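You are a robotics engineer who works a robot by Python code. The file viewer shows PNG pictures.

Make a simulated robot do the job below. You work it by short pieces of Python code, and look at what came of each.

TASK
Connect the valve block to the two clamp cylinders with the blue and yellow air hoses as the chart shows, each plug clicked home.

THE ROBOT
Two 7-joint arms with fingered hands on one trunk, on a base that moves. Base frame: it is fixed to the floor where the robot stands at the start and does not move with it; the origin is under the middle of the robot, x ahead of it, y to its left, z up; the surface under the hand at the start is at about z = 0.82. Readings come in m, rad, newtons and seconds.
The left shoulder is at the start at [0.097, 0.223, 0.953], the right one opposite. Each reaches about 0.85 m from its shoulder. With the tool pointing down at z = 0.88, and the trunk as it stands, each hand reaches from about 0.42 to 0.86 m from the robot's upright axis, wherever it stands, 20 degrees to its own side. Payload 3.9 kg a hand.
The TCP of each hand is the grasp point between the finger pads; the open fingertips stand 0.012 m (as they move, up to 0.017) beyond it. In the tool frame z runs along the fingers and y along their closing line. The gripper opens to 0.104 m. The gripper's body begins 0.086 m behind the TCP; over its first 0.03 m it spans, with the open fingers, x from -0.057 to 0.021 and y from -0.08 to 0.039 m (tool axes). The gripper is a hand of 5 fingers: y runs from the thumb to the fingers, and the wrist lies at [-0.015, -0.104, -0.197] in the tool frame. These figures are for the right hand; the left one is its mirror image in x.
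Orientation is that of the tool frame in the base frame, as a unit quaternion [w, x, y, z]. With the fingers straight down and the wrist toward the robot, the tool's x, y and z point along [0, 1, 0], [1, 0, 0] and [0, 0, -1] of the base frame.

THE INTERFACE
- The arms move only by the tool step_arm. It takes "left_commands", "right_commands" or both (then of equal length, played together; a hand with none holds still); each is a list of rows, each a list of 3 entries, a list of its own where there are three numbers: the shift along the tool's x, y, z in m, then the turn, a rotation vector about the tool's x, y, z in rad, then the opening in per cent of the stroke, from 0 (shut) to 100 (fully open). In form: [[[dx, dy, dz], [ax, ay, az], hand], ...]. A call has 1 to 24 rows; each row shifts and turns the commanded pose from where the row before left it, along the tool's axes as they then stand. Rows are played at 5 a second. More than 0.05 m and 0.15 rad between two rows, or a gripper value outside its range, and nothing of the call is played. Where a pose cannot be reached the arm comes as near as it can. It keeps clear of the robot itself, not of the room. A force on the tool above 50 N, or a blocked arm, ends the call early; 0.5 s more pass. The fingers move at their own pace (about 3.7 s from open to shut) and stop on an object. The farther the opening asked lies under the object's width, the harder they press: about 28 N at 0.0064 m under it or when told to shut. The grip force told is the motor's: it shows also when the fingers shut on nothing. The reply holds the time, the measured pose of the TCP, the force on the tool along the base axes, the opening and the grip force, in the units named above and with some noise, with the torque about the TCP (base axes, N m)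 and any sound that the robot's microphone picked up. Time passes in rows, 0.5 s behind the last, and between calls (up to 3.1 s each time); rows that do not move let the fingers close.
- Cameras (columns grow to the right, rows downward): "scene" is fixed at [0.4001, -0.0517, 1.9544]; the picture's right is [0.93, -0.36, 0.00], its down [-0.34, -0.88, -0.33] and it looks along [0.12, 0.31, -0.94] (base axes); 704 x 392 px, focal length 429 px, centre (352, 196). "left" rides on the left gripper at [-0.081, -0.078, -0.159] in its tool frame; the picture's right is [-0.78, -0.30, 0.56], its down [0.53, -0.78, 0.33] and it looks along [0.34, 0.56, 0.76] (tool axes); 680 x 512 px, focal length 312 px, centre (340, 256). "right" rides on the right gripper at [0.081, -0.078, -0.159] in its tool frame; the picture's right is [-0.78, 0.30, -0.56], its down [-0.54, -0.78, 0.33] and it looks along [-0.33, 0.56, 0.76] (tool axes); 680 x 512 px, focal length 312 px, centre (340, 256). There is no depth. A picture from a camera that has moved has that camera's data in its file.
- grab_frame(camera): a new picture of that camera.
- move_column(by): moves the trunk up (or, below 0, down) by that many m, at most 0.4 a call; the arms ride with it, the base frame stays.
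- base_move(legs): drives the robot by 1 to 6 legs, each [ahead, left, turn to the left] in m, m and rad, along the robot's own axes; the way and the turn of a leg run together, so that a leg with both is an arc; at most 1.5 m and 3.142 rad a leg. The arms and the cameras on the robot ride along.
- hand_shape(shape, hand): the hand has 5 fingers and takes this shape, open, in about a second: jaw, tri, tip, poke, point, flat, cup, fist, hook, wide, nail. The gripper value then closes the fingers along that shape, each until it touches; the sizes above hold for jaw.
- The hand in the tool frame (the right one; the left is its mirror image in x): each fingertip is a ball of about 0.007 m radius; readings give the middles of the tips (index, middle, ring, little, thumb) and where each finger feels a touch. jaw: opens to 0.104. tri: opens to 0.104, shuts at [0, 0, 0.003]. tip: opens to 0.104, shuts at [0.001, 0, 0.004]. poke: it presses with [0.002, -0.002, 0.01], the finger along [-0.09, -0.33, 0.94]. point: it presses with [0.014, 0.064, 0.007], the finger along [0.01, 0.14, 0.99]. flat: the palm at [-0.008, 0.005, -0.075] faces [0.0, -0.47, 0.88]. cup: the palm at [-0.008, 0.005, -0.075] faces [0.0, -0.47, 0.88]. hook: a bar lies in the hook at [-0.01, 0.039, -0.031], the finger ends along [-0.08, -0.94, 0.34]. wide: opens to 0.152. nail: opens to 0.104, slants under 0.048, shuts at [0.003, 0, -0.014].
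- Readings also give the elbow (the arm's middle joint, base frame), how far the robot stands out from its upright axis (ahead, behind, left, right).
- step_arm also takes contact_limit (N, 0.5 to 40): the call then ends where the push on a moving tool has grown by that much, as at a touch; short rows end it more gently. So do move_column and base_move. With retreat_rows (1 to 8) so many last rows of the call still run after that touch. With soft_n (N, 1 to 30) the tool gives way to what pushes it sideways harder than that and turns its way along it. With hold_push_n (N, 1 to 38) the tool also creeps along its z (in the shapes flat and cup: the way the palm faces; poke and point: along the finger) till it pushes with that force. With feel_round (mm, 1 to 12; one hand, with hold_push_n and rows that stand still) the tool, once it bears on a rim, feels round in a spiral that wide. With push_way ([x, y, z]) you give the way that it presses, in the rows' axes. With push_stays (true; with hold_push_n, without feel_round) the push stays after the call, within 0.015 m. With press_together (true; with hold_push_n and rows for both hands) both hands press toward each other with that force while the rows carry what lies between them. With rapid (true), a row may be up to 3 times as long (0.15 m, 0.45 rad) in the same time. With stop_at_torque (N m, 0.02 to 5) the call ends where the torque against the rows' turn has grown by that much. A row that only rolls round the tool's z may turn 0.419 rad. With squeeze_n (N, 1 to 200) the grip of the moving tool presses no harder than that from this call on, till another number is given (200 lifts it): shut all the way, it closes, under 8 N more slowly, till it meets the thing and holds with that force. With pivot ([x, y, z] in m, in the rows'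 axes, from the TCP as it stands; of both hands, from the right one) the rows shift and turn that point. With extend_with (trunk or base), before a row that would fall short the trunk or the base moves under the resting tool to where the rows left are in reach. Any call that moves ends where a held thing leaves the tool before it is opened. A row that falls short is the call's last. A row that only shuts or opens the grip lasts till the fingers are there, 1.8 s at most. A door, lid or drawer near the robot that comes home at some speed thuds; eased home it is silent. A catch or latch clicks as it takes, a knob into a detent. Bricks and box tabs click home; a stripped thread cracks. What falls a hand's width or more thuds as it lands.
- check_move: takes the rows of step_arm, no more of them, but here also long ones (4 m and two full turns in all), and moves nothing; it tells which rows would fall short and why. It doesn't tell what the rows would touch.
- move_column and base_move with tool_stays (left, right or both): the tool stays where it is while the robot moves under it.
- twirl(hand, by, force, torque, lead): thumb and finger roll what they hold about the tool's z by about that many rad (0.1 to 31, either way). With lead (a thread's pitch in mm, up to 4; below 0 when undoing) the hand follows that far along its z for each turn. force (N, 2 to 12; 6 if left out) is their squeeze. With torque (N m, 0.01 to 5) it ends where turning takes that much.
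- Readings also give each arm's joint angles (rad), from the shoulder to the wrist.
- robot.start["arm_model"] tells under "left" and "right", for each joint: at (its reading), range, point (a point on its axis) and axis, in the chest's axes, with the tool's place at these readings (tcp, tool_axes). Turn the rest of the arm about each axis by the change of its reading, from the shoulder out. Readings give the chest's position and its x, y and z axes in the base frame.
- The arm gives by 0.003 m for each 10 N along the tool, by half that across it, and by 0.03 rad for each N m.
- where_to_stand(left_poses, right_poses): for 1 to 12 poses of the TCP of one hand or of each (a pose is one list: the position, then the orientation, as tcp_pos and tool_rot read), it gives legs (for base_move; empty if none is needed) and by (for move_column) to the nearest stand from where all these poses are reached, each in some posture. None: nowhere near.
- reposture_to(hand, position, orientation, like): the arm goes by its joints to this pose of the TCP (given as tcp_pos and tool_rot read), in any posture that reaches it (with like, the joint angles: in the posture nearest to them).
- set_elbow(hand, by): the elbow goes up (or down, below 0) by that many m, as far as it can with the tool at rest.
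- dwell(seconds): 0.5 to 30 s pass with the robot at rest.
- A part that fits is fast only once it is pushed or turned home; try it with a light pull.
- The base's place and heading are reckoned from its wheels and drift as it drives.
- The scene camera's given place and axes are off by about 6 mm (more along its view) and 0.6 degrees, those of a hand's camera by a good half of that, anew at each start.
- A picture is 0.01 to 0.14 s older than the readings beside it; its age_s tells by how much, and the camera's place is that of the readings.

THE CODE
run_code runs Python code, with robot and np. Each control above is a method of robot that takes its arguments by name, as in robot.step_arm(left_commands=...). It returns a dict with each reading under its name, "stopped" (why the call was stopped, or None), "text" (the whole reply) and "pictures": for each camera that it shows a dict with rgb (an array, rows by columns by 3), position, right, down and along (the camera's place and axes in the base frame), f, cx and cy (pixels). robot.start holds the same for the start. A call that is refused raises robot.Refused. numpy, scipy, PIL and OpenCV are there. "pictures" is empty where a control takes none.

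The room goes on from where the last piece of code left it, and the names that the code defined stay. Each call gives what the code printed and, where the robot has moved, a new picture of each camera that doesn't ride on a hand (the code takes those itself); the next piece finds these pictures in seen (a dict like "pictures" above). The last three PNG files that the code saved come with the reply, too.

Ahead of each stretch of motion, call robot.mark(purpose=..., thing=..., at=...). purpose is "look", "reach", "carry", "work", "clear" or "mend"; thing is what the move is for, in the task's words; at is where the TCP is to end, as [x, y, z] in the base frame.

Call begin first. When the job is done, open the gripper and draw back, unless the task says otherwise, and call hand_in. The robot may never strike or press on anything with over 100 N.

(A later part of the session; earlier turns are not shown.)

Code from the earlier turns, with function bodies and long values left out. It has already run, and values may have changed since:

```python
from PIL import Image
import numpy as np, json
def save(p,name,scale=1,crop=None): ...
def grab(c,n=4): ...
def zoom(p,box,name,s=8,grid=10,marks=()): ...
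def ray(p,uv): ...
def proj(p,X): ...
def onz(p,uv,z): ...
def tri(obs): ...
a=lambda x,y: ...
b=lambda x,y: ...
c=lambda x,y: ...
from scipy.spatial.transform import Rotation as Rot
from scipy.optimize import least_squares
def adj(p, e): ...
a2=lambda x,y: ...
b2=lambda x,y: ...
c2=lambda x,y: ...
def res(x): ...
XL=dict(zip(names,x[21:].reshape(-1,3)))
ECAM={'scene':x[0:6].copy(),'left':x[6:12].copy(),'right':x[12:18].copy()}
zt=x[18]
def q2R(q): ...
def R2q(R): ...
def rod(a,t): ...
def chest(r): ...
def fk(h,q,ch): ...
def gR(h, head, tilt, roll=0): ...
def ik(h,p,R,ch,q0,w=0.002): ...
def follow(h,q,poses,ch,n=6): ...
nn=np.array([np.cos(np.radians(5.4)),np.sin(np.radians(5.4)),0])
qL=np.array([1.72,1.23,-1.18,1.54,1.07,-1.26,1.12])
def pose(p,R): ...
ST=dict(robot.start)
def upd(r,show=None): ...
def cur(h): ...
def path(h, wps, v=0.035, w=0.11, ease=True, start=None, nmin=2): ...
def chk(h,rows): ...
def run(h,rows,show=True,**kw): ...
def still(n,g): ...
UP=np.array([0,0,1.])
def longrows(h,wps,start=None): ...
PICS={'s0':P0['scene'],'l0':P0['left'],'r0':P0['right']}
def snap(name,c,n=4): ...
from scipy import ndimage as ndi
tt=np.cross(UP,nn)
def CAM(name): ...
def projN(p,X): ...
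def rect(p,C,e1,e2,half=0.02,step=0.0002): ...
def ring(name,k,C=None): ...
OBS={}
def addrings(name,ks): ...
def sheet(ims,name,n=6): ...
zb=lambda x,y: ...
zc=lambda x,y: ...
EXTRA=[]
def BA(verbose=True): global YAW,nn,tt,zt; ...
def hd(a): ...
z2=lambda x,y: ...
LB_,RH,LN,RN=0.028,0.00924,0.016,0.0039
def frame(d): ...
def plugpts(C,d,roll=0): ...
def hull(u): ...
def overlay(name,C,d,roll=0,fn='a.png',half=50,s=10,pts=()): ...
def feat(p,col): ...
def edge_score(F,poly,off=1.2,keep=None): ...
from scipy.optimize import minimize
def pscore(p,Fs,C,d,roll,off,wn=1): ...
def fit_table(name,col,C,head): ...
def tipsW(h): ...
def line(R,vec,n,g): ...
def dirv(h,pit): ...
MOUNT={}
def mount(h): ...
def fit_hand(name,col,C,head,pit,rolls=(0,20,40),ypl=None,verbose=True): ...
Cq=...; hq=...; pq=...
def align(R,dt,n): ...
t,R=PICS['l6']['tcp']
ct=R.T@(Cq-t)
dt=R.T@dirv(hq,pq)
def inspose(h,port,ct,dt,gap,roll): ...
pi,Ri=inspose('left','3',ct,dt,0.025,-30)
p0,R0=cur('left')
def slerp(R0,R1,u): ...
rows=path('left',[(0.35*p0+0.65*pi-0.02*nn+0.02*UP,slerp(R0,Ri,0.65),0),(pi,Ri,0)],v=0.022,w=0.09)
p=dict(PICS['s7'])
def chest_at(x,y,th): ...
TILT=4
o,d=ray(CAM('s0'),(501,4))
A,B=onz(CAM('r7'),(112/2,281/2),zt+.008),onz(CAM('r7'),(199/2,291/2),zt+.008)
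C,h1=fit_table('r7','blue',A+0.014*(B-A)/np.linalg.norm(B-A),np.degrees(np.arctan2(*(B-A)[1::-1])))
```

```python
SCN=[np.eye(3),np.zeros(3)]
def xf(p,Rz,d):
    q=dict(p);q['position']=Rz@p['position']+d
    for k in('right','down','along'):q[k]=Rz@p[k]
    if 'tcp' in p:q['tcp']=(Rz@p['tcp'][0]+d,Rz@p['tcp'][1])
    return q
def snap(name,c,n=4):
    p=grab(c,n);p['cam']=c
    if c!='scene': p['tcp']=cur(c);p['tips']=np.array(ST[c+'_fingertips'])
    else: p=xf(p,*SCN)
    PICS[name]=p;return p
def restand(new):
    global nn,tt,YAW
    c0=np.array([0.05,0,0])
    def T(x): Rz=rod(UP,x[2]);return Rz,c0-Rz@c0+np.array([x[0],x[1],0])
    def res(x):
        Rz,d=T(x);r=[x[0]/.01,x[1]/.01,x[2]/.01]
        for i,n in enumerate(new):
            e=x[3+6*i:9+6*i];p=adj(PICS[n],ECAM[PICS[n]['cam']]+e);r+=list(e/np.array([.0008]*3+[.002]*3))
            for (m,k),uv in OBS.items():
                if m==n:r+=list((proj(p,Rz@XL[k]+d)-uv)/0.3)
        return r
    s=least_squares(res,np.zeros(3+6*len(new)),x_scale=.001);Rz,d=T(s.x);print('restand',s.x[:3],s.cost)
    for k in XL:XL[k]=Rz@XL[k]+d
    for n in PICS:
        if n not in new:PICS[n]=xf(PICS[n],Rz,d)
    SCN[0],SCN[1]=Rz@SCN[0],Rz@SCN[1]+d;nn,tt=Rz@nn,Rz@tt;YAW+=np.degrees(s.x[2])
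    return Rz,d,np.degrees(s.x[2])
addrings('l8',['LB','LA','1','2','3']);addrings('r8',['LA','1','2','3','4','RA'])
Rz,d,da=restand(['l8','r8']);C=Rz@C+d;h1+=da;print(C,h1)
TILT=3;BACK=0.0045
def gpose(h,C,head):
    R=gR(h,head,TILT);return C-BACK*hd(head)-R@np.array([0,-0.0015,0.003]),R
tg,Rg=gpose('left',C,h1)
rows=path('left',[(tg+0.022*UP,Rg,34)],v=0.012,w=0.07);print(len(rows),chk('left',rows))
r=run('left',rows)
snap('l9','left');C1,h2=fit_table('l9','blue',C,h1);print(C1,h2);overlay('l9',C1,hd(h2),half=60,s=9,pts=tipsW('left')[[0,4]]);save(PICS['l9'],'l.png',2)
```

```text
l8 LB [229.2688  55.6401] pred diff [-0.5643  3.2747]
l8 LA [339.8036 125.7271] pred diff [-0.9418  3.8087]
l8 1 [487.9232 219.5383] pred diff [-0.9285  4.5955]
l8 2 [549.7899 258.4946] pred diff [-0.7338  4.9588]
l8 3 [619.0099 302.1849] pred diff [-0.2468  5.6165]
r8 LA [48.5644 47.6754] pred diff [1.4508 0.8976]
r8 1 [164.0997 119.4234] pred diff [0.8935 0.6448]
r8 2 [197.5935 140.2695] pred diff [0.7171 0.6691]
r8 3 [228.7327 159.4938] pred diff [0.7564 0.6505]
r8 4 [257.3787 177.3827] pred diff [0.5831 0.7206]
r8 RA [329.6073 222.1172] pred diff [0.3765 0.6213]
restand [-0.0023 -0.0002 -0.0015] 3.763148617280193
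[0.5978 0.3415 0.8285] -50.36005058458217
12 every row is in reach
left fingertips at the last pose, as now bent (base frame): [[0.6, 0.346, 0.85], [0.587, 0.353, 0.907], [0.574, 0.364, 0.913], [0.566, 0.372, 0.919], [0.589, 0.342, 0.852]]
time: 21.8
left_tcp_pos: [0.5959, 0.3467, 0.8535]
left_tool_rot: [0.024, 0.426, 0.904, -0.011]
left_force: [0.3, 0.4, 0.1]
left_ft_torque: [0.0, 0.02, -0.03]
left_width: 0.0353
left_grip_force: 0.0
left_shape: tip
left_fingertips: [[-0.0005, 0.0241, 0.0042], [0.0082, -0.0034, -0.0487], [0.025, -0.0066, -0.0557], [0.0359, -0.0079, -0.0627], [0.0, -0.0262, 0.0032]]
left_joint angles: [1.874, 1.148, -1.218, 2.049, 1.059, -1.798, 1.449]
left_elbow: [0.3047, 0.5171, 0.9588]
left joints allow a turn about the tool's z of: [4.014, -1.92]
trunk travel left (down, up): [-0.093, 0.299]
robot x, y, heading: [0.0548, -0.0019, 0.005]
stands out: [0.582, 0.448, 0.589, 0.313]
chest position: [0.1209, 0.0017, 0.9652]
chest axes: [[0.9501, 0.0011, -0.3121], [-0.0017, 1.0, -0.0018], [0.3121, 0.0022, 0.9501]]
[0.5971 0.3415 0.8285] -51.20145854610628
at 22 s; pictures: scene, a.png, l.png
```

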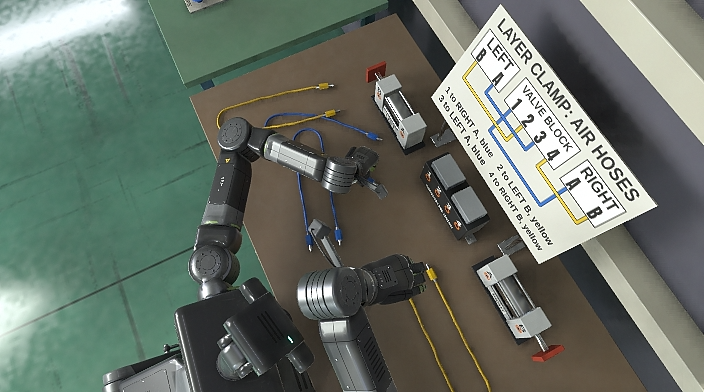

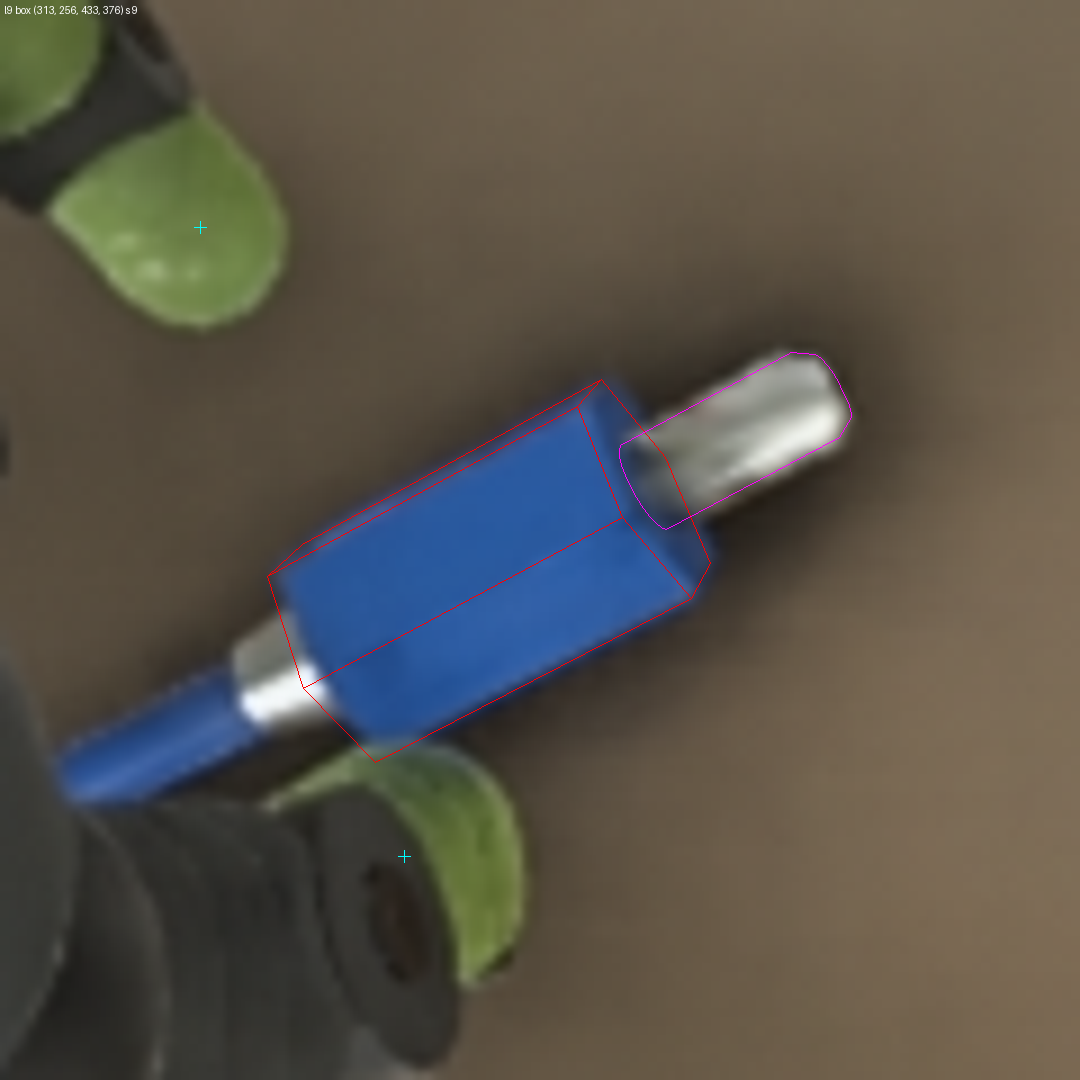

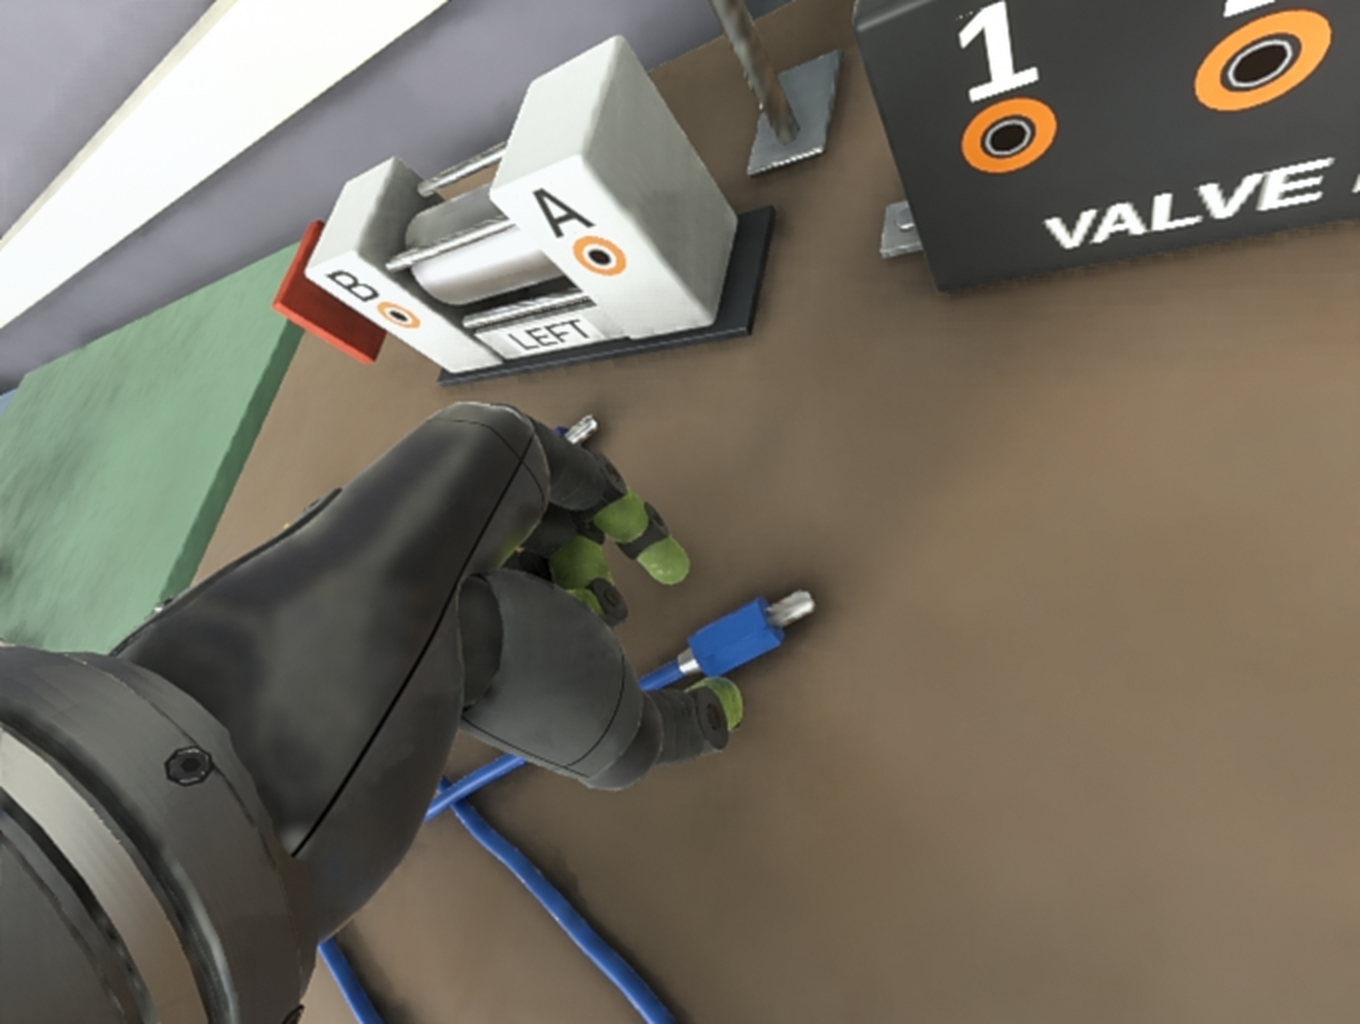

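```python
addrings('l9',['LB','LA','1','2']);mount('left');print(MOUNT['left'][0])
def ptcp(name):
    p=PICS[name] if isinstance(name,str) else name;m=MOUNT[p['cam']]
    R=Rot.from_matrix(np.array([p['right'],p['down'],p['along']]).T@m[1].T).as_matrix();return p['position']-R@m[0],R
def brief(h):
    print('t',ST['time'],*['%s=%s'%(k,ST.get(h+'_'+k)) for k in['tcp_pos','force','width','grip_force','joint angles']])
    print('  tips',[ST[h+'_fingertips'][i] for i in(0,1,4)],[l for l in ST['text'].split('\n') if l.startswith((h+'_touch',h+'_mean')) or not l.startswith(('left','right','time','trunk','robot','stands','chest'))])
def run(h,rows,**kw):
    r=upd(robot.step_arm(**{h+'_commands':rows},**kw));brief(h);return r
C,h1=C1,h2;tg,Rg=gpose('left',C,h1)
r=run('left',path('left',[(tg+0.005*UP,Rg,34)],v=0.006,ease=False,start=ptcp('l9'))+line(Rg,-0.011*UP,11,34),contact_limit=6)
r=run('left',still(4,0),squeeze_n=200)
snap('l10','left');Cq,hq,pq,rq=fit_hand('l10','blue',C,h1,0);overlay('l10',Cq,dirv(hq,pq),rq,half=45,s=10,pts=tipsW('left')[[0,4]]);
```

```text
l9 LB [199.4714 157.6558] pred diff [-0.1989 -1.1517]
l9 LA [299.8982 128.3276] pred diff [-0.6173 -0.9945]
l9 1 [503.7993  68.8229] pred diff [-0.7821 -0.8872]
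l9 2 [629.5258  31.9778] pred diff [-0.3143 -0.9703]
[-0.0815 -0.0788 -0.1594]
t 24.7 tcp_pos=[0.5957, 0.3476, 0.8307] force=[-0.4, 0.2, -0.4] width=0.0277 grip_force=9.6 joint angles=[1.824, 1.164, -1.23, 2.065, 1.025, -1.747, 1.461]
  tips [[-0.0007, 0.014, 0.0018], [0.008, -0.0024, -0.0501], [-0.0014, -0.0144, 0.0012]] ['left_touch: [[-0.001, 0.0083, 0.0034], -, -, -, [-0.0014, -0.0097, 0.003]]', "stopped in row 12 (left hand): the force on the tool changed by as much as was asked; the commanded pose now lies on the row's line, as far along as the tool got"]
t 25.9 tcp_pos=[0.5969, 0.3469, 0.831] force=[-1.7, 0.5, 1.3] width=0.0161 grip_force=27.9 joint angles=[1.824, 1.164, -1.23, 2.063, 1.025, -1.747, 1.459]
  tips [[-0.0018, 0.011, 0.002], [0.0081, -0.0015, -0.0583], [0.0005, -0.0129, 0.0019]] ['left_mean force: [-0.12, -0.11, 0.81]', 'left_touch: [[-0.0009, 0.0069, 0.0011], -, -, -, [-0.0008, -0.0083, 0.0035]]']
-66.33 [0.5973 0.3466 0.8255] [-50.  -14.5  15.7] tool [-0.0002  0.0001  0.0056]
-66.25 [0.5974 0.3466 0.8256] [-50.6 -13.9  11.1] tool [-0.0002  0.0002  0.0055]
-66.2 [0.5972 0.3465 0.8254] [-50.  -13.6  84.4] tool [-0.0002 -0.      0.0056]
at 26 s; pictures: scene, a.png
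```

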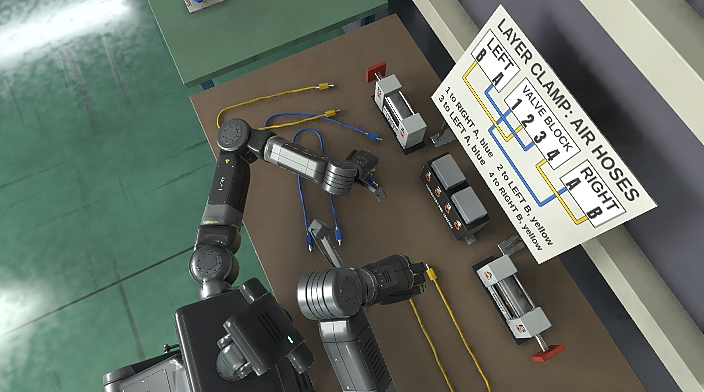

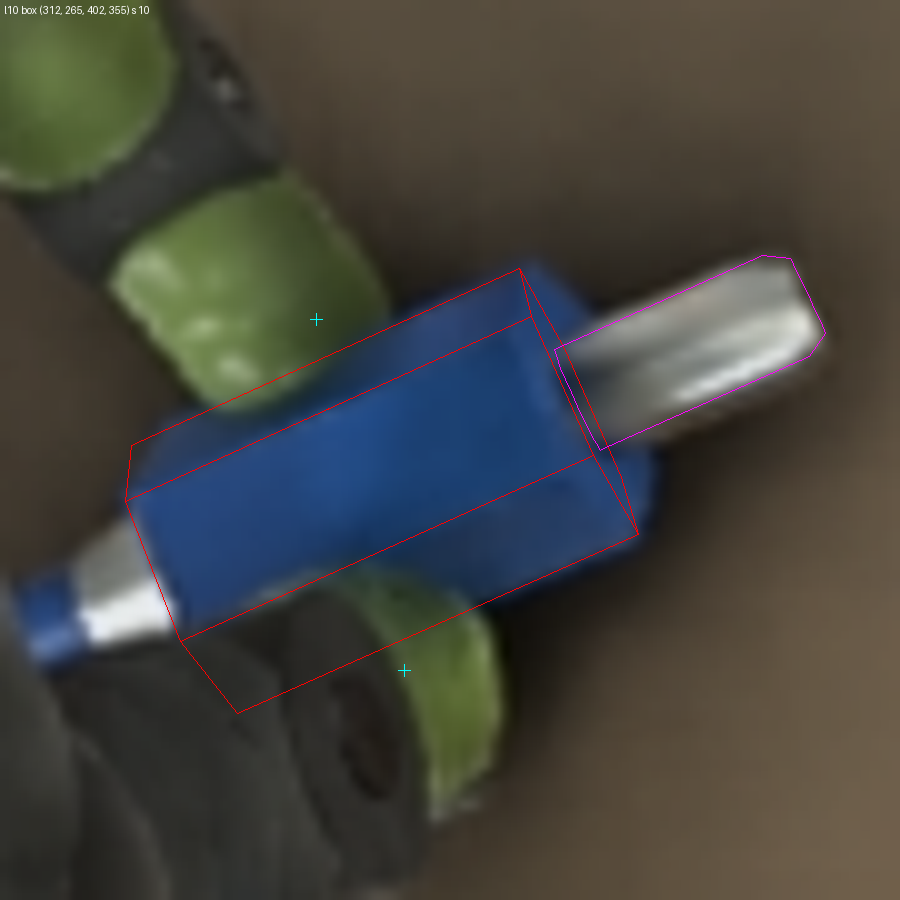

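```python
def feat(p,col):
    f=p['rgb'].astype('f4');r_,g_,b_=f[...,0],f[...,1],f[...,2];s=r_+g_+b_+40
    body=np.clip(((b_-r_)/s+0.04)/0.24,0,1) if col=='blue' else np.clip((((r_+g_)/2-b_)/s-0.10)/0.2,0,1)*np.clip((r_-g_+10)/10,0,1)
    lum=np.log(0.3*r_+0.59*g_+0.11*b_+15)
    return body,lum
def nose_score(Lm,poly,root,ax,off):
    P_=[];N_=[];W=[];c_=poly.mean(0)
    for i in range(len(poly)):
        a_,b_=poly[i],poly[(i+1)%len(poly)];l=np.linalg.norm(b_-a_)
        if l<1e-6:continue
        m=12 if l>3 else 1;t=(np.arange(m)+.5)/m;n_=np.array([b_[1]-a_[1],a_[0]-b_[0]])/l
        if n_@(a_-c_)<0:n_=-n_
        if n_@ax<-0.3:continue
        P_.append(a_+t[:,None]*(b_-a_));N_.append(np.tile(n_,(m,1)));W.append(np.full(m,l/m))
    P_,N_,W=np.vstack(P_),np.vstack(N_),np.concatenate(W)
    sm=lambda u:ndi.map_coordinates(Lm,[u[:,1]-.5,u[:,0]-.5],order=1,mode='nearest')
    return (W*np.tanh(np.abs(sm(P_-off*N_)-sm(P_+off*N_))/0.6)).sum()
def pscore(p,Fs,C,d,roll,off,wn=1):
    B,N=plugpts(C,d,roll);ub=projN(p,B);s=edge_score(Fs[0],hull(ub),off)
    un=projN(p,N);root=un[:24].mean(0);ax=un[48:].mean(0)-root;ax/=np.linalg.norm(ax)
    s+=wn*nose_score(Fs[1],hull(un),root,ax,min(off,2))
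    # the nose's root against the front face
    if (p['position']-C-d*LB_/2)@d>0:
        u=un[:24];tg_=np.roll(u,-1,0)-np.roll(u,1,0);l=np.linalg.norm(tg_,axis=1);n_=np.c_[tg_[:,1],-tg_[:,0]]/l[:,None];n_*=np.sign(((u-root)*n_).sum(1))[:,None];m=n_@ax<-0.2
        sm=lambda u:ndi.map_coordinates(Fs[0],[u[:,1]-.5,u[:,0]-.5],order=1,mode='nearest')
        s+=0.5*(l[m]/2*(sm(u[m]+off*n_[m])-sm(u[m]-off*n_[m]))).sum()
    return s
def fit_hand(name,col,C,head,pit,rolls=(10,30,50),ypl=None,verbose=True):
    p=CAM(name);Fs=feat(p,col);t,R=ptcp(name);tp=(PICS[name] if isinstance(name,str) else name)['tips'];y0=(tp[0,1]+tp[4,1])/2 if ypl is None else ypl;out=[]
    def cost(x,off):
        C=x[:3]/1e3;return -pscore(p,Fs,C,dirv(2*x[3],3*x[4]),8*x[5],off)+0.5*(((R.T@(C-t))[1]-y0)/0.0005)**2
    for ro in rolls:
        x=np.r_[np.array(C)*1e3,head/2,pit/3,ro/8]
        for off in [4,2,1.1]:
            s=minimize(cost,x,args=(off,),method='Nelder-Mead',options=dict(initial_simplex=np.vstack([x,x+np.eye(6)*off*0.6]),xatol=.03,fatol=.01,maxfev=500));x=s.x
        out.append((s.fun,x[:3]/1e3,2*x[3],3*x[4],8*x[5]))
        if verbose:print(round(s.fun,2),x[:3]/1e3,np.round([2*x[3],3*x[4],8*x[5]%60],1),'tool',R.T@(x[:3]/1e3-t),R.T@dirv(2*x[3],3*x[4]))
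    return min(out,key=lambda o:o[0])[1:]
print(fit_table('l9','blue',C,h1))
Cq,hq,pq,rq=fit_hand('l10','blue',C,h1,0);overlay('l10',Cq,dirv(hq,pq),rq,half=45,s=10,pts=tipsW('left')[[0,4]]);
Image.fromarray((feat(PICS['l10'],'blue')[0][265:355,312:402]*255).astype('u1')).resize((900,900),Image.BICUBIC).save('b.png')
```

```text
(array([0.5971, 0.3411, 0.8285]), np.float64(-51.03256523225639))
-107.67 [0.5976 0.3433 0.8286] [-56.2   0.8  21.2] tool [-0.0038 -0.0018  0.0042] [-0.9949 -0.093   0.0384]
-107.73 [0.5976 0.3435 0.8284] [-56.1   0.4  20.8] tool [-0.0036 -0.0017  0.0044] [-0.9949 -0.0902  0.046 ]
-107.72 [0.5976 0.3434 0.8284] [-56.2   0.6  21.1] tool [-0.0037 -0.0017  0.0043] [-0.9949 -0.0918  0.0415]
at 26 s; pictures: a.png, b.png
```

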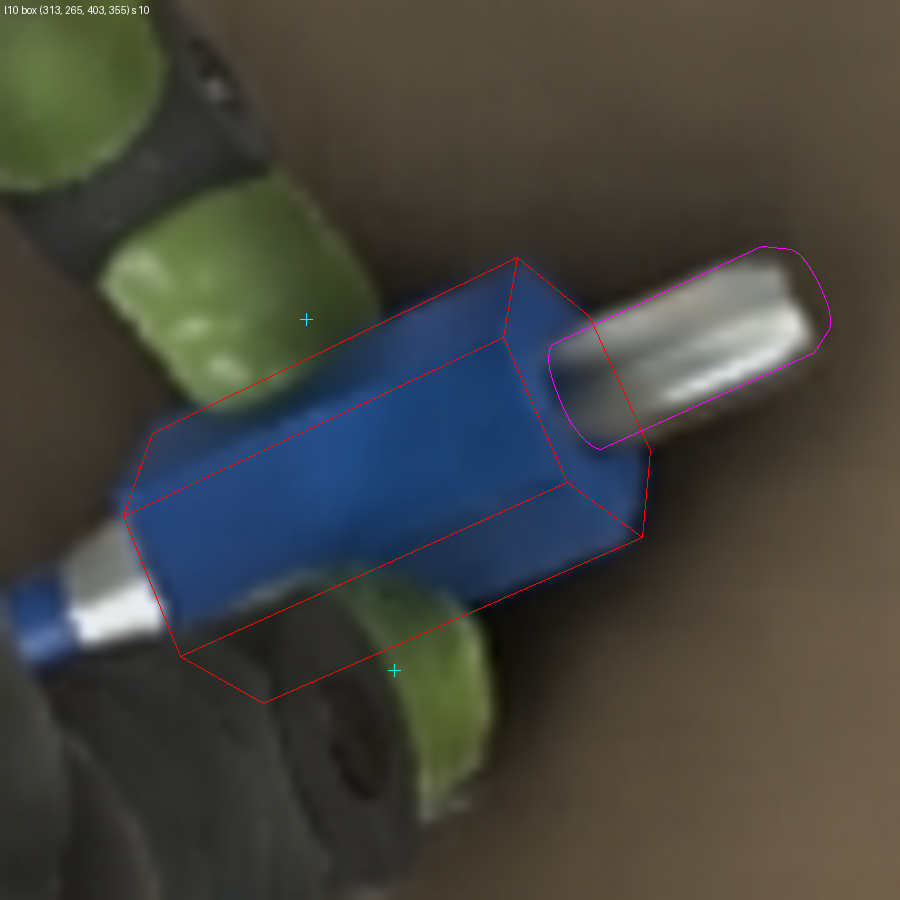

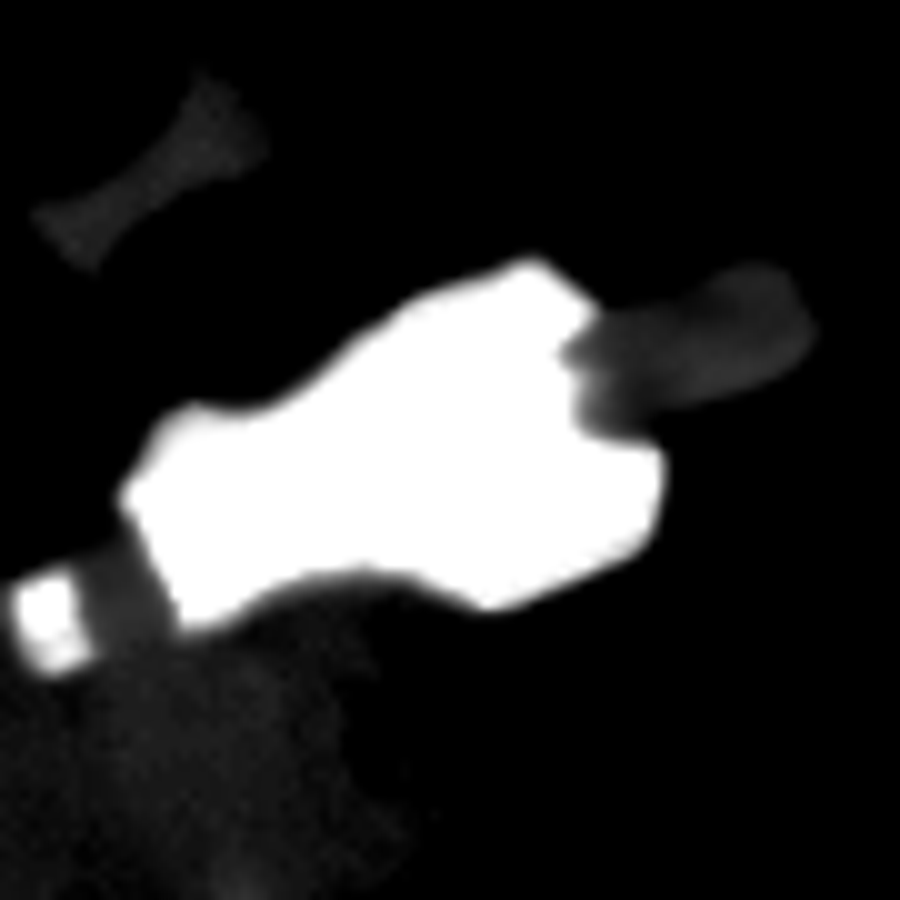

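```python
t,R=ptcp('l10');ct=R.T@(Cq-t);dt=R.T@dirv(hq+1,pq)
pi,Ri=inspose('left','3',ct,dt,0.018,-30)
robot.mark(purpose='carry',thing='blue air hose plug to valve block port 3',at=[float(v) for v in pi])
r=run('left',line(Rg,0.006*UP,1,0)+line(Rg,0.024*UP,2,0))
snap('l11','left');Cq,hq,pq,rq=fit_hand('l11','blue',Cq+0.03*UP,hq,0);overlay('l11',Cq,dirv(hq,pq),rq,half=45,s=10,pts=tipsW('left')[[0,4]]);
p0,R0=cur('left')
rows=path('left',[(0.4*p0+0.6*pi-0.02*nn+0.008*UP,slerp(R0,Ri,0.6),0),(pi,Ri,0)],v=0.018,w=0.08)
print(len(rows),pi,chk('left',rows))
```

```text
t 26.8 tcp_pos=[0.5953, 0.3472, 0.8609] force=[0.0, 0.4, -0.7] width=0.016 grip_force=27.7 joint angles=[1.874, 1.143, -1.19, 2.039, 1.068, -1.81, 1.424]
  tips [[-0.0018, 0.011, 0.002], [0.0081, -0.0015, -0.0583], [0.0001, -0.0143, 0.002]] ['left_touch: [[-0.001, 0.0067, 0.0001], -, -, -, [-0.0003, -0.0094, 0.0033]]']
-107.38 [0.597  0.3441 0.8556] [-53.   -2.   10.5] tool [-0.0031 -0.0012  0.0051] [-0.9956 -0.0329  0.0883]
-107.39 [0.597  0.3441 0.8556] [-52.8  -2.1  11. ] tool [-0.0031 -0.0012  0.005 ] [-0.9955 -0.0303  0.0896]
-107.4 [0.597  0.3441 0.8556] [-52.7  -2.2  10.3] tool [-0.0031 -0.0012  0.005 ] [-0.9954 -0.029   0.0917]
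17 [0.6963 0.1712 0.882 ] every row is in reach
left fingertips at the last pose, as now bent (base frame): [[0.697, 0.179, 0.875], [0.683, 0.195, 0.934], [0.666, 0.194, 0.941], [0.654, 0.194, 0.946], [0.698, 0.157, 0.888]]
at 27 s; pictures: scene, a.png
```

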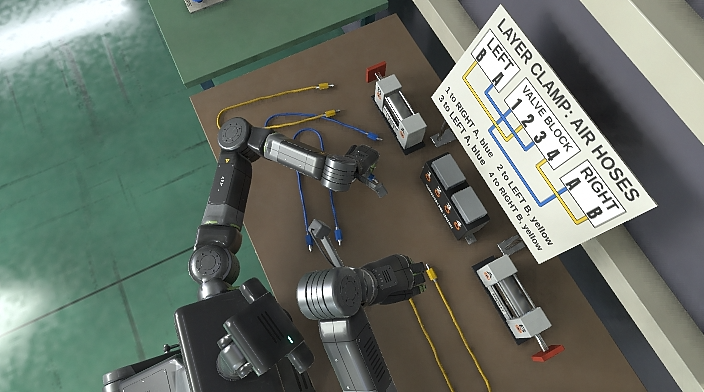

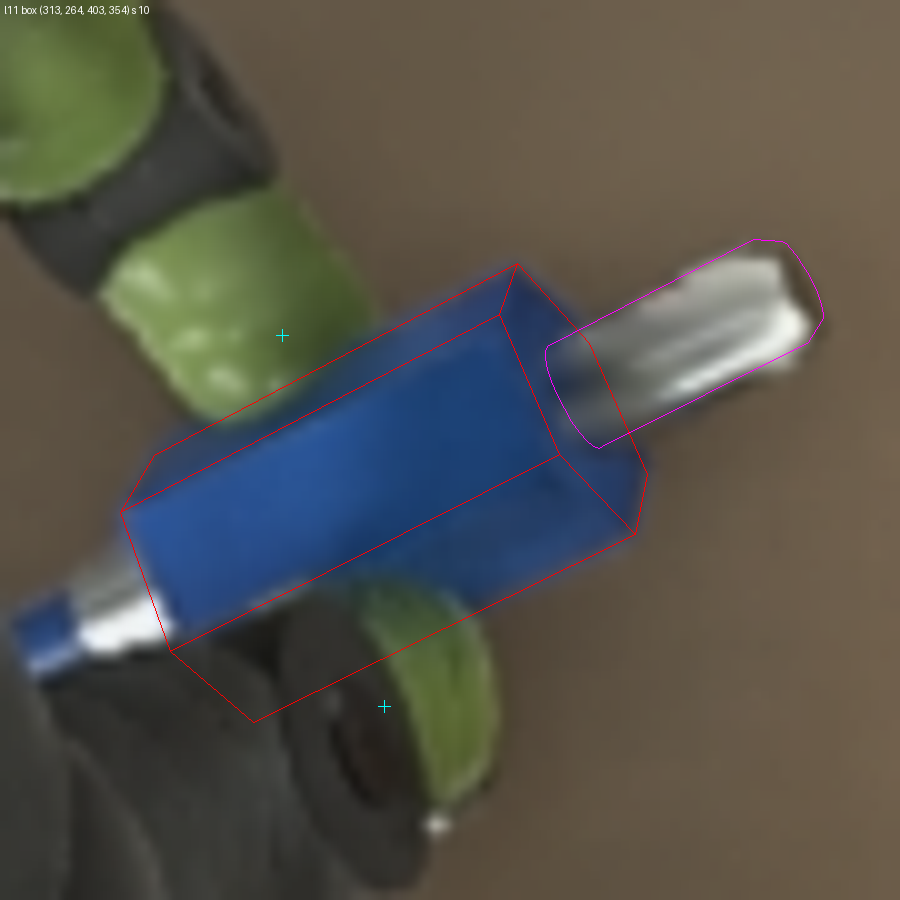

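```python
def touches(h):
    l=[l for l in ST['text'].split('\n') if l.startswith(h+'_touch')]
    if not l:return None
    import re
    return eval(re.sub(r'-(?=[,\]])','None',l[0].split(':',1)[1]))
def snap(name,c,n=4):
    p=grab(c,n);p['cam']=c
    if c!='scene':
        p['tcp']=cur(c);p['tips']=np.array(ST[c+'_fingertips']);tc=touches(c)
        p['mid']=(np.array(tc[0])+np.array(tc[4]))/2 if tc and tc[0] and tc[4] else (p['tips'][0]+p['tips'][4])/2
    else: p=xf(p,*SCN)
    PICS[name]=p;return p
ct=np.array([-0.0045,-0.002,0.0022]);dt=np.array([-0.997,-0.03,0.06]);dt/=np.linalg.norm(dt)
pi,Ri=inspose('left','3',ct,dt,0.016,-30)
rows=path('left',[(0.4*p0+0.6*pi-0.02*nn+0.008*UP,slerp(R0,Ri,0.6),0),(pi,Ri,0)],v=0.018,w=0.08)
r=run('left',rows)
snap('l12','left');snap('r12','right');save(PICS['l12'],'l.png',2);save(PICS['r12'],'r.png',2)
```

```text
t 30.6 tcp_pos=[0.6966, 0.1705, 0.881] force=[-0.5, -0.1, -0.5] width=0.0156 grip_force=28.1 joint angles=[2.22, 0.492, -1.651, 1.23, 1.71, -1.817, 2.442]
  tips [[-0.0012, 0.0109, 0.0021], [0.0081, -0.0015, -0.0583], [-0.0029, -0.0128, 0.002]] ['left_touch: [[-0.0012, 0.0086, 0.001], -, -, -, [-0.0033, -0.0082, 0.0035]]']
at 33 s; pictures: scene, l.png, r.png
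```

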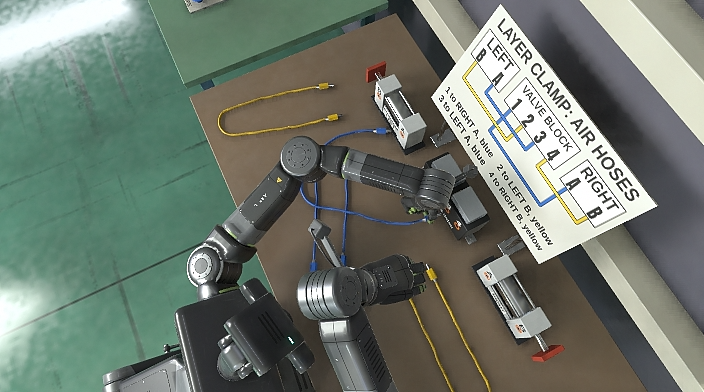

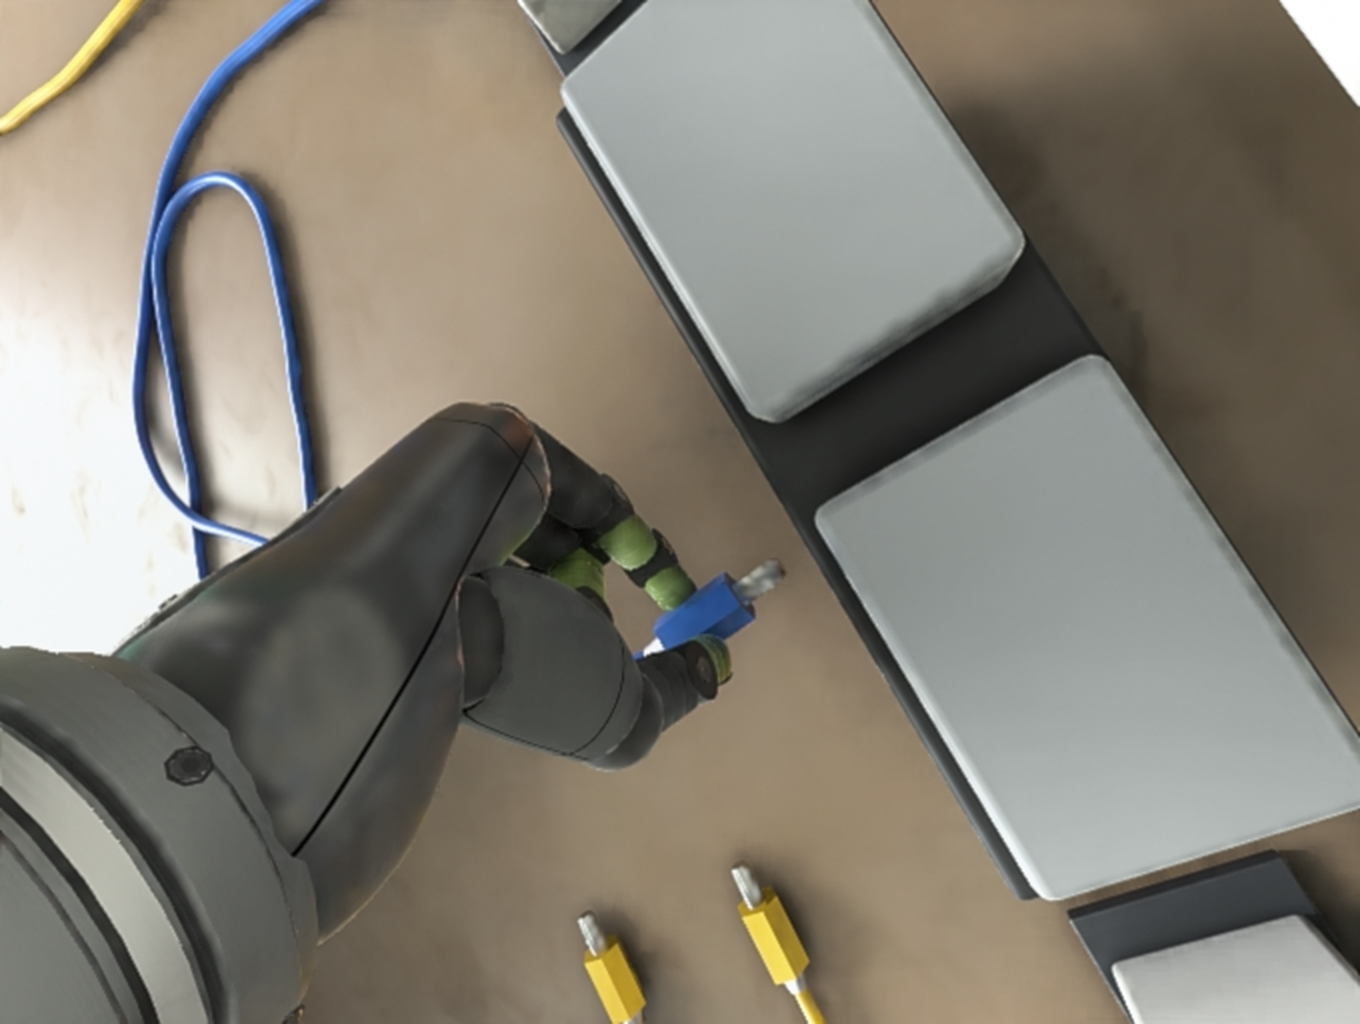

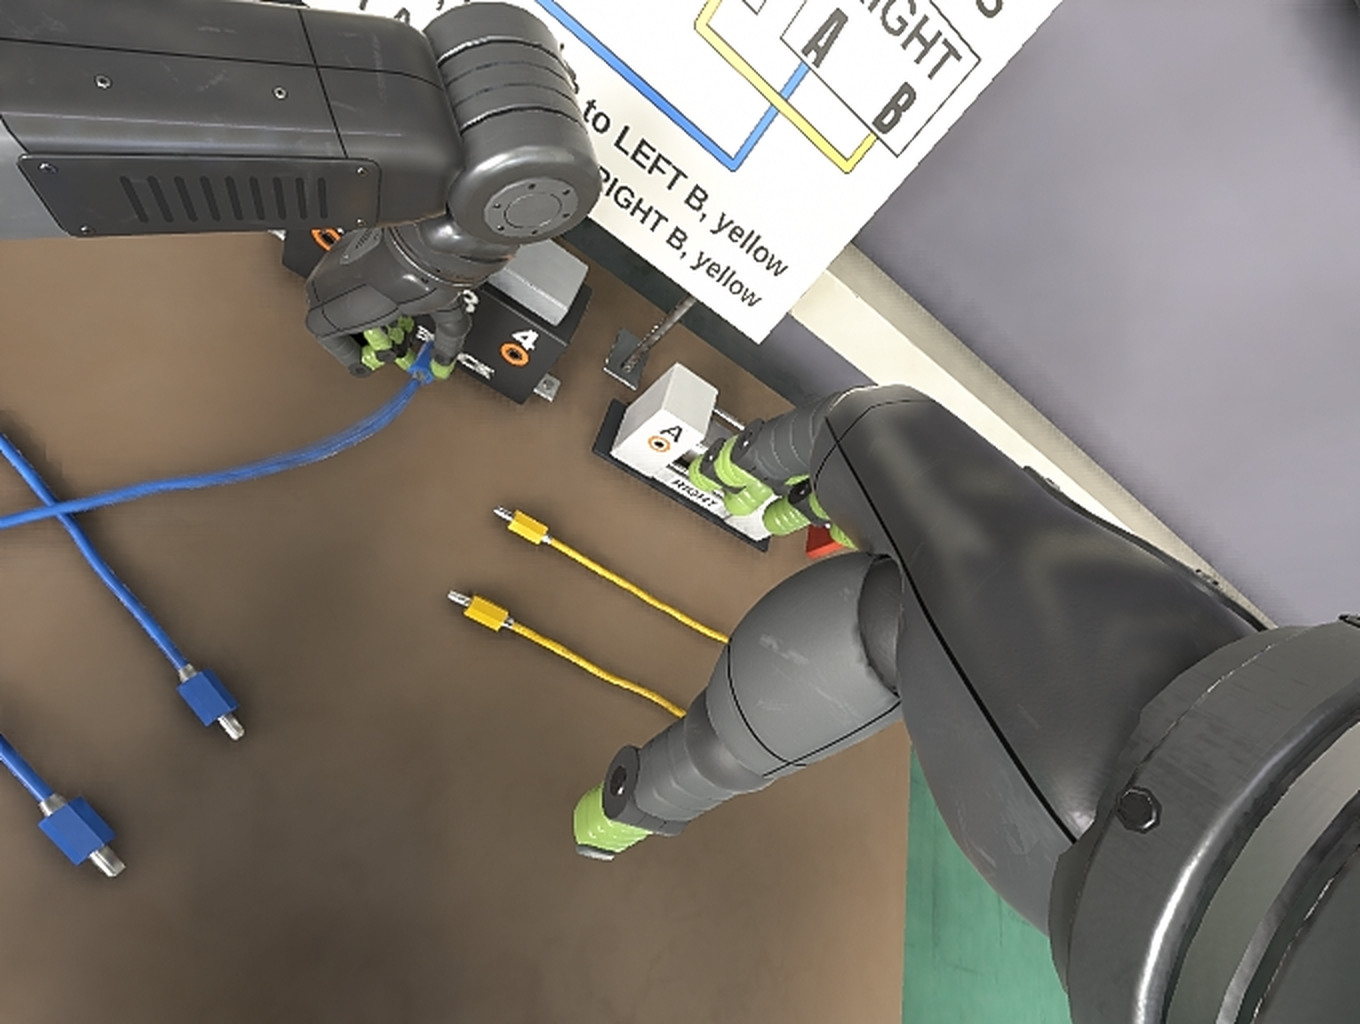

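```python
ims=[];ims2=[]
for i in range(4):
    r=robot.grab_frame(camera='left');p=r['pictures']['left'];print(r['text'],p['position'])
    ims.append(np.array(Image.fromarray(p['rgb']).crop((310,260,410,360)).resize((400,400),Image.BICUBIC)))
    p=robot.grab_frame(camera='right')['pictures']['right']
    ims2.append(np.array(Image.fromarray(p['rgb']).crop((170,140,270,240)).resize((400,400),Image.BICUBIC)))
sheet(ims+ims2,'a.png',4)
snap('l13','left');snap('r13','right');snap('s13','scene')
zoom(PICS['l13'],(300,240,440,370),'b.png',8);zoom(PICS['s13'],(290,100,500,280),'c.png',6)
```

```text
taken [0.7669 0.1922 1.0607]
taken [0.7669 0.1922 1.0607]
taken [0.7669 0.1922 1.0607]
taken [0.7669 0.1922 1.0607]
at 34 s; pictures: a.png, b.png, c.png
```

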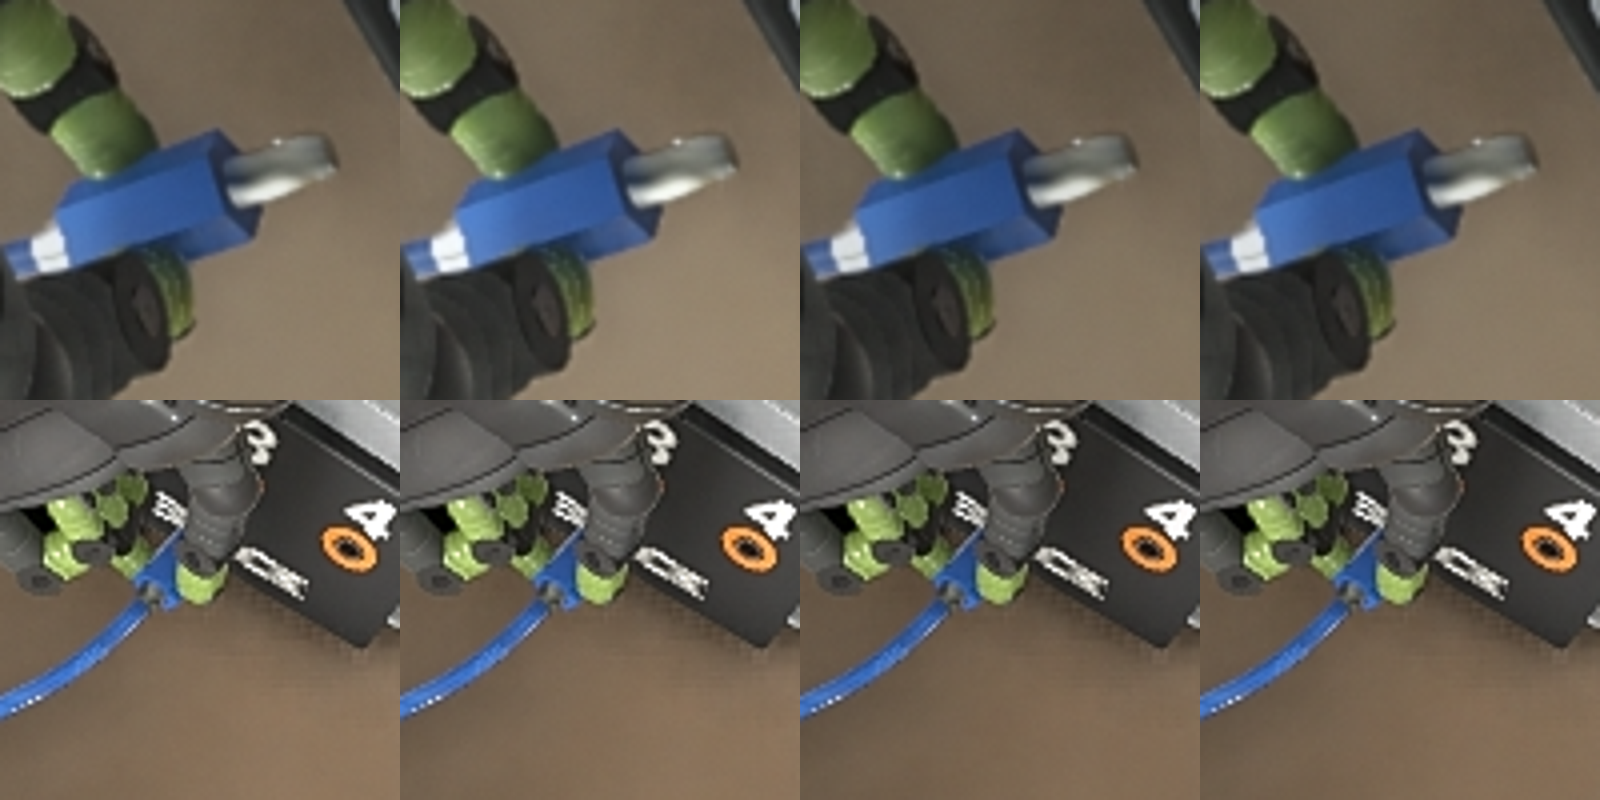

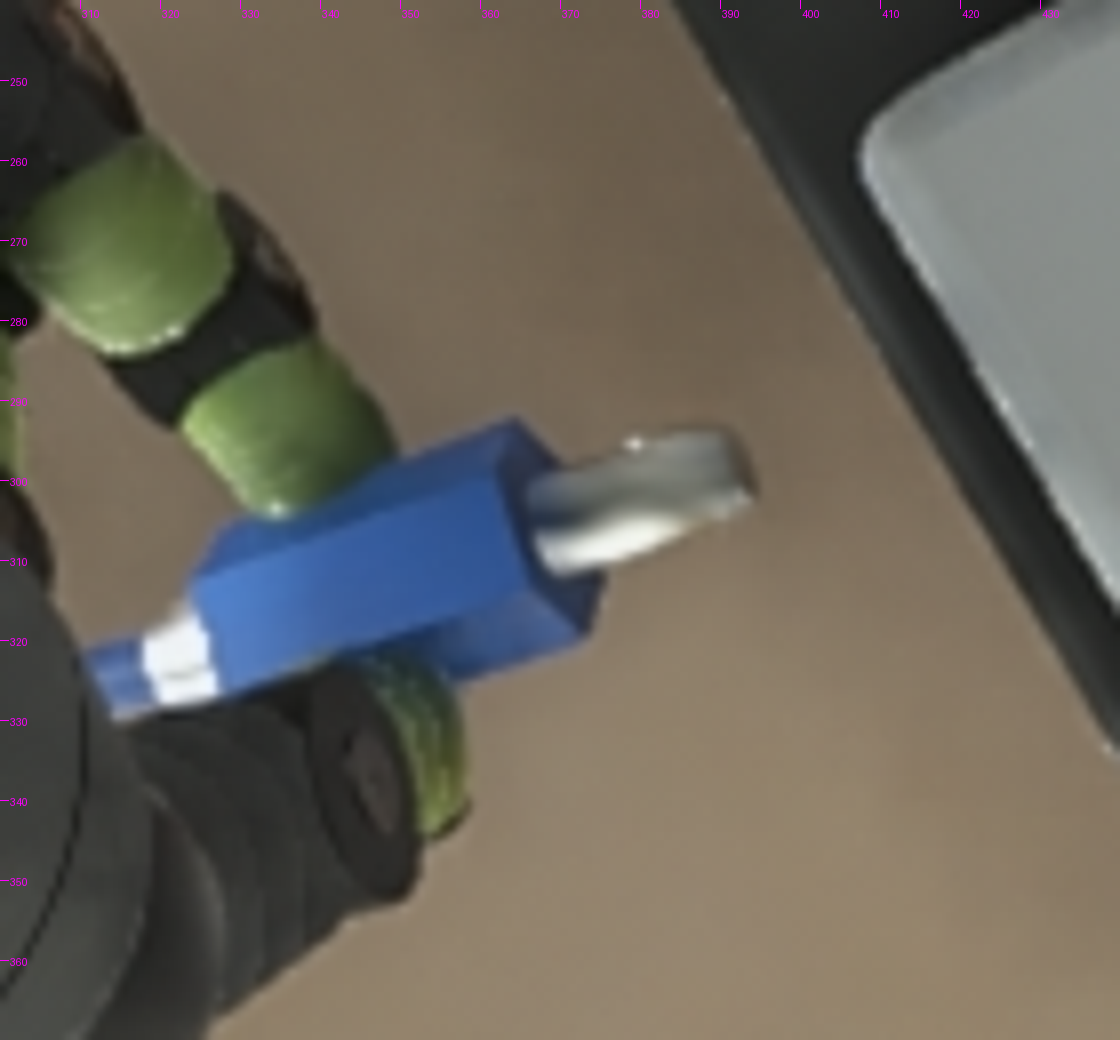

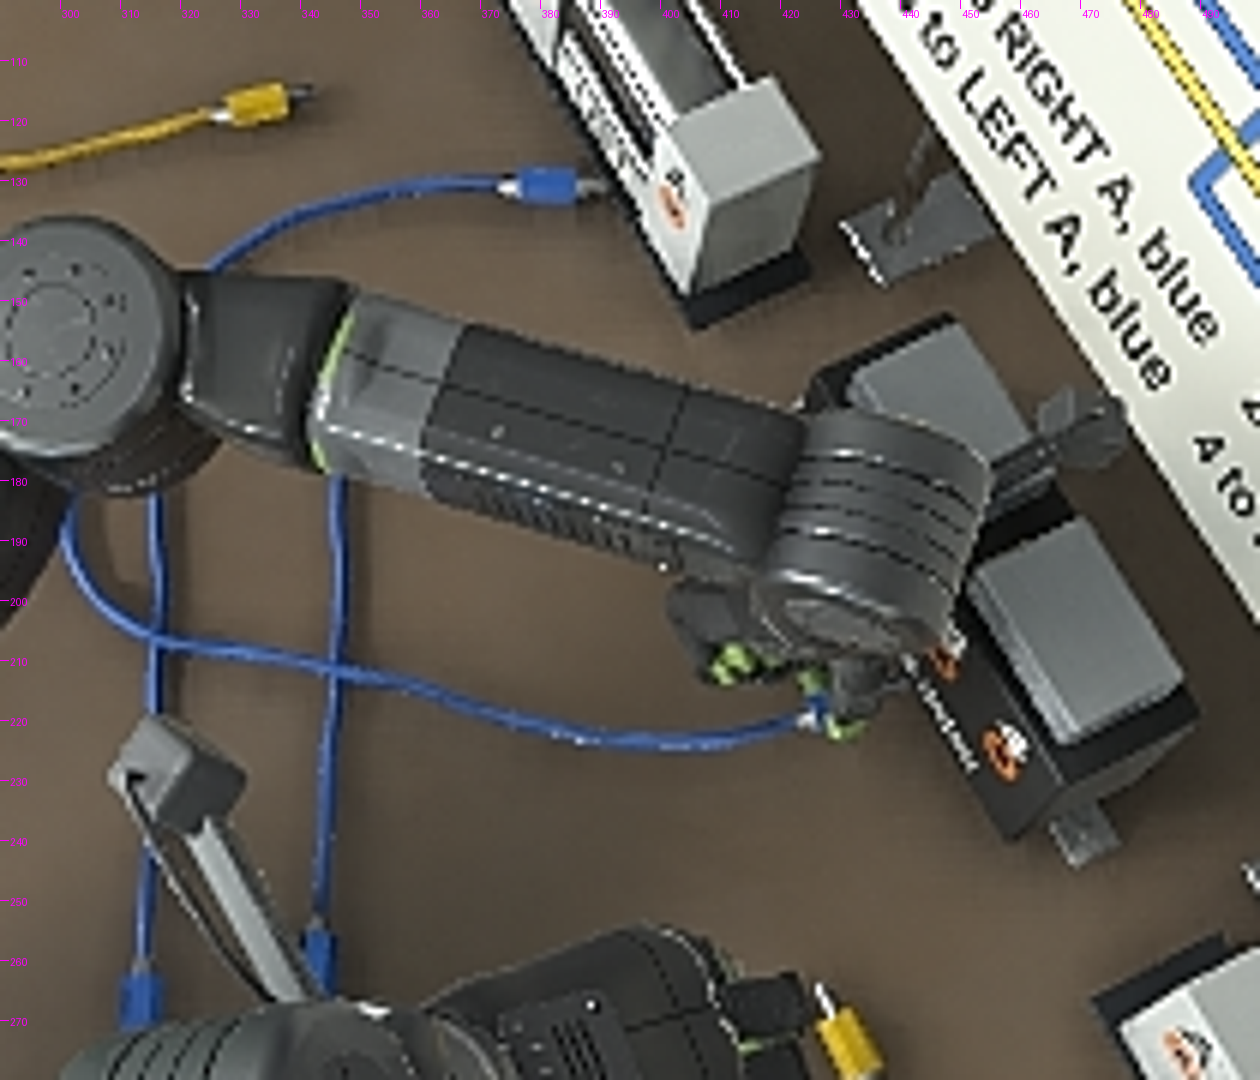

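```python
p0,R0=cur('left')
r=run('left',line(R0,0.005*nn,4,0),squeeze_n=15)
def watch(h,n=8,fn='a.png'):
    ims=[];box=(310,260,410,360) if h=='left' else (270,260,370,360)
    for i in range(n):
        p=robot.grab_frame(camera=h)['pictures'][h]
        ims.append(np.array(Image.fromarray(p['rgb']).crop(box).resize((300,300),Image.BICUBIC)))
    sheet(ims,fn,4)
watch('left',12)
snap('l14','left');snap('r14','right');zoom(PICS['l14'],(300,240,440,370),'b.png',8)
```

```text
t 34.9 tcp_pos=[0.7008, 0.1719, 0.8794] force=[-0.4, 0.5, 0.4] width=0.0169 grip_force=15.1 joint angles=[2.215, 0.48, -1.651, 1.201, 1.702, -1.815, 2.423]
  tips [[-0.0019, 0.0124, 0.0021], [0.0081, -0.0015, -0.0583], [-0.0029, -0.0128, 0.002]] ['left_touch: [[-0.0019, 0.0088, 0.0017], -, -, -, [-0.0032, -0.0072, 0.0035]]']
at 42 s; pictures: scene, a.png, b.png
```

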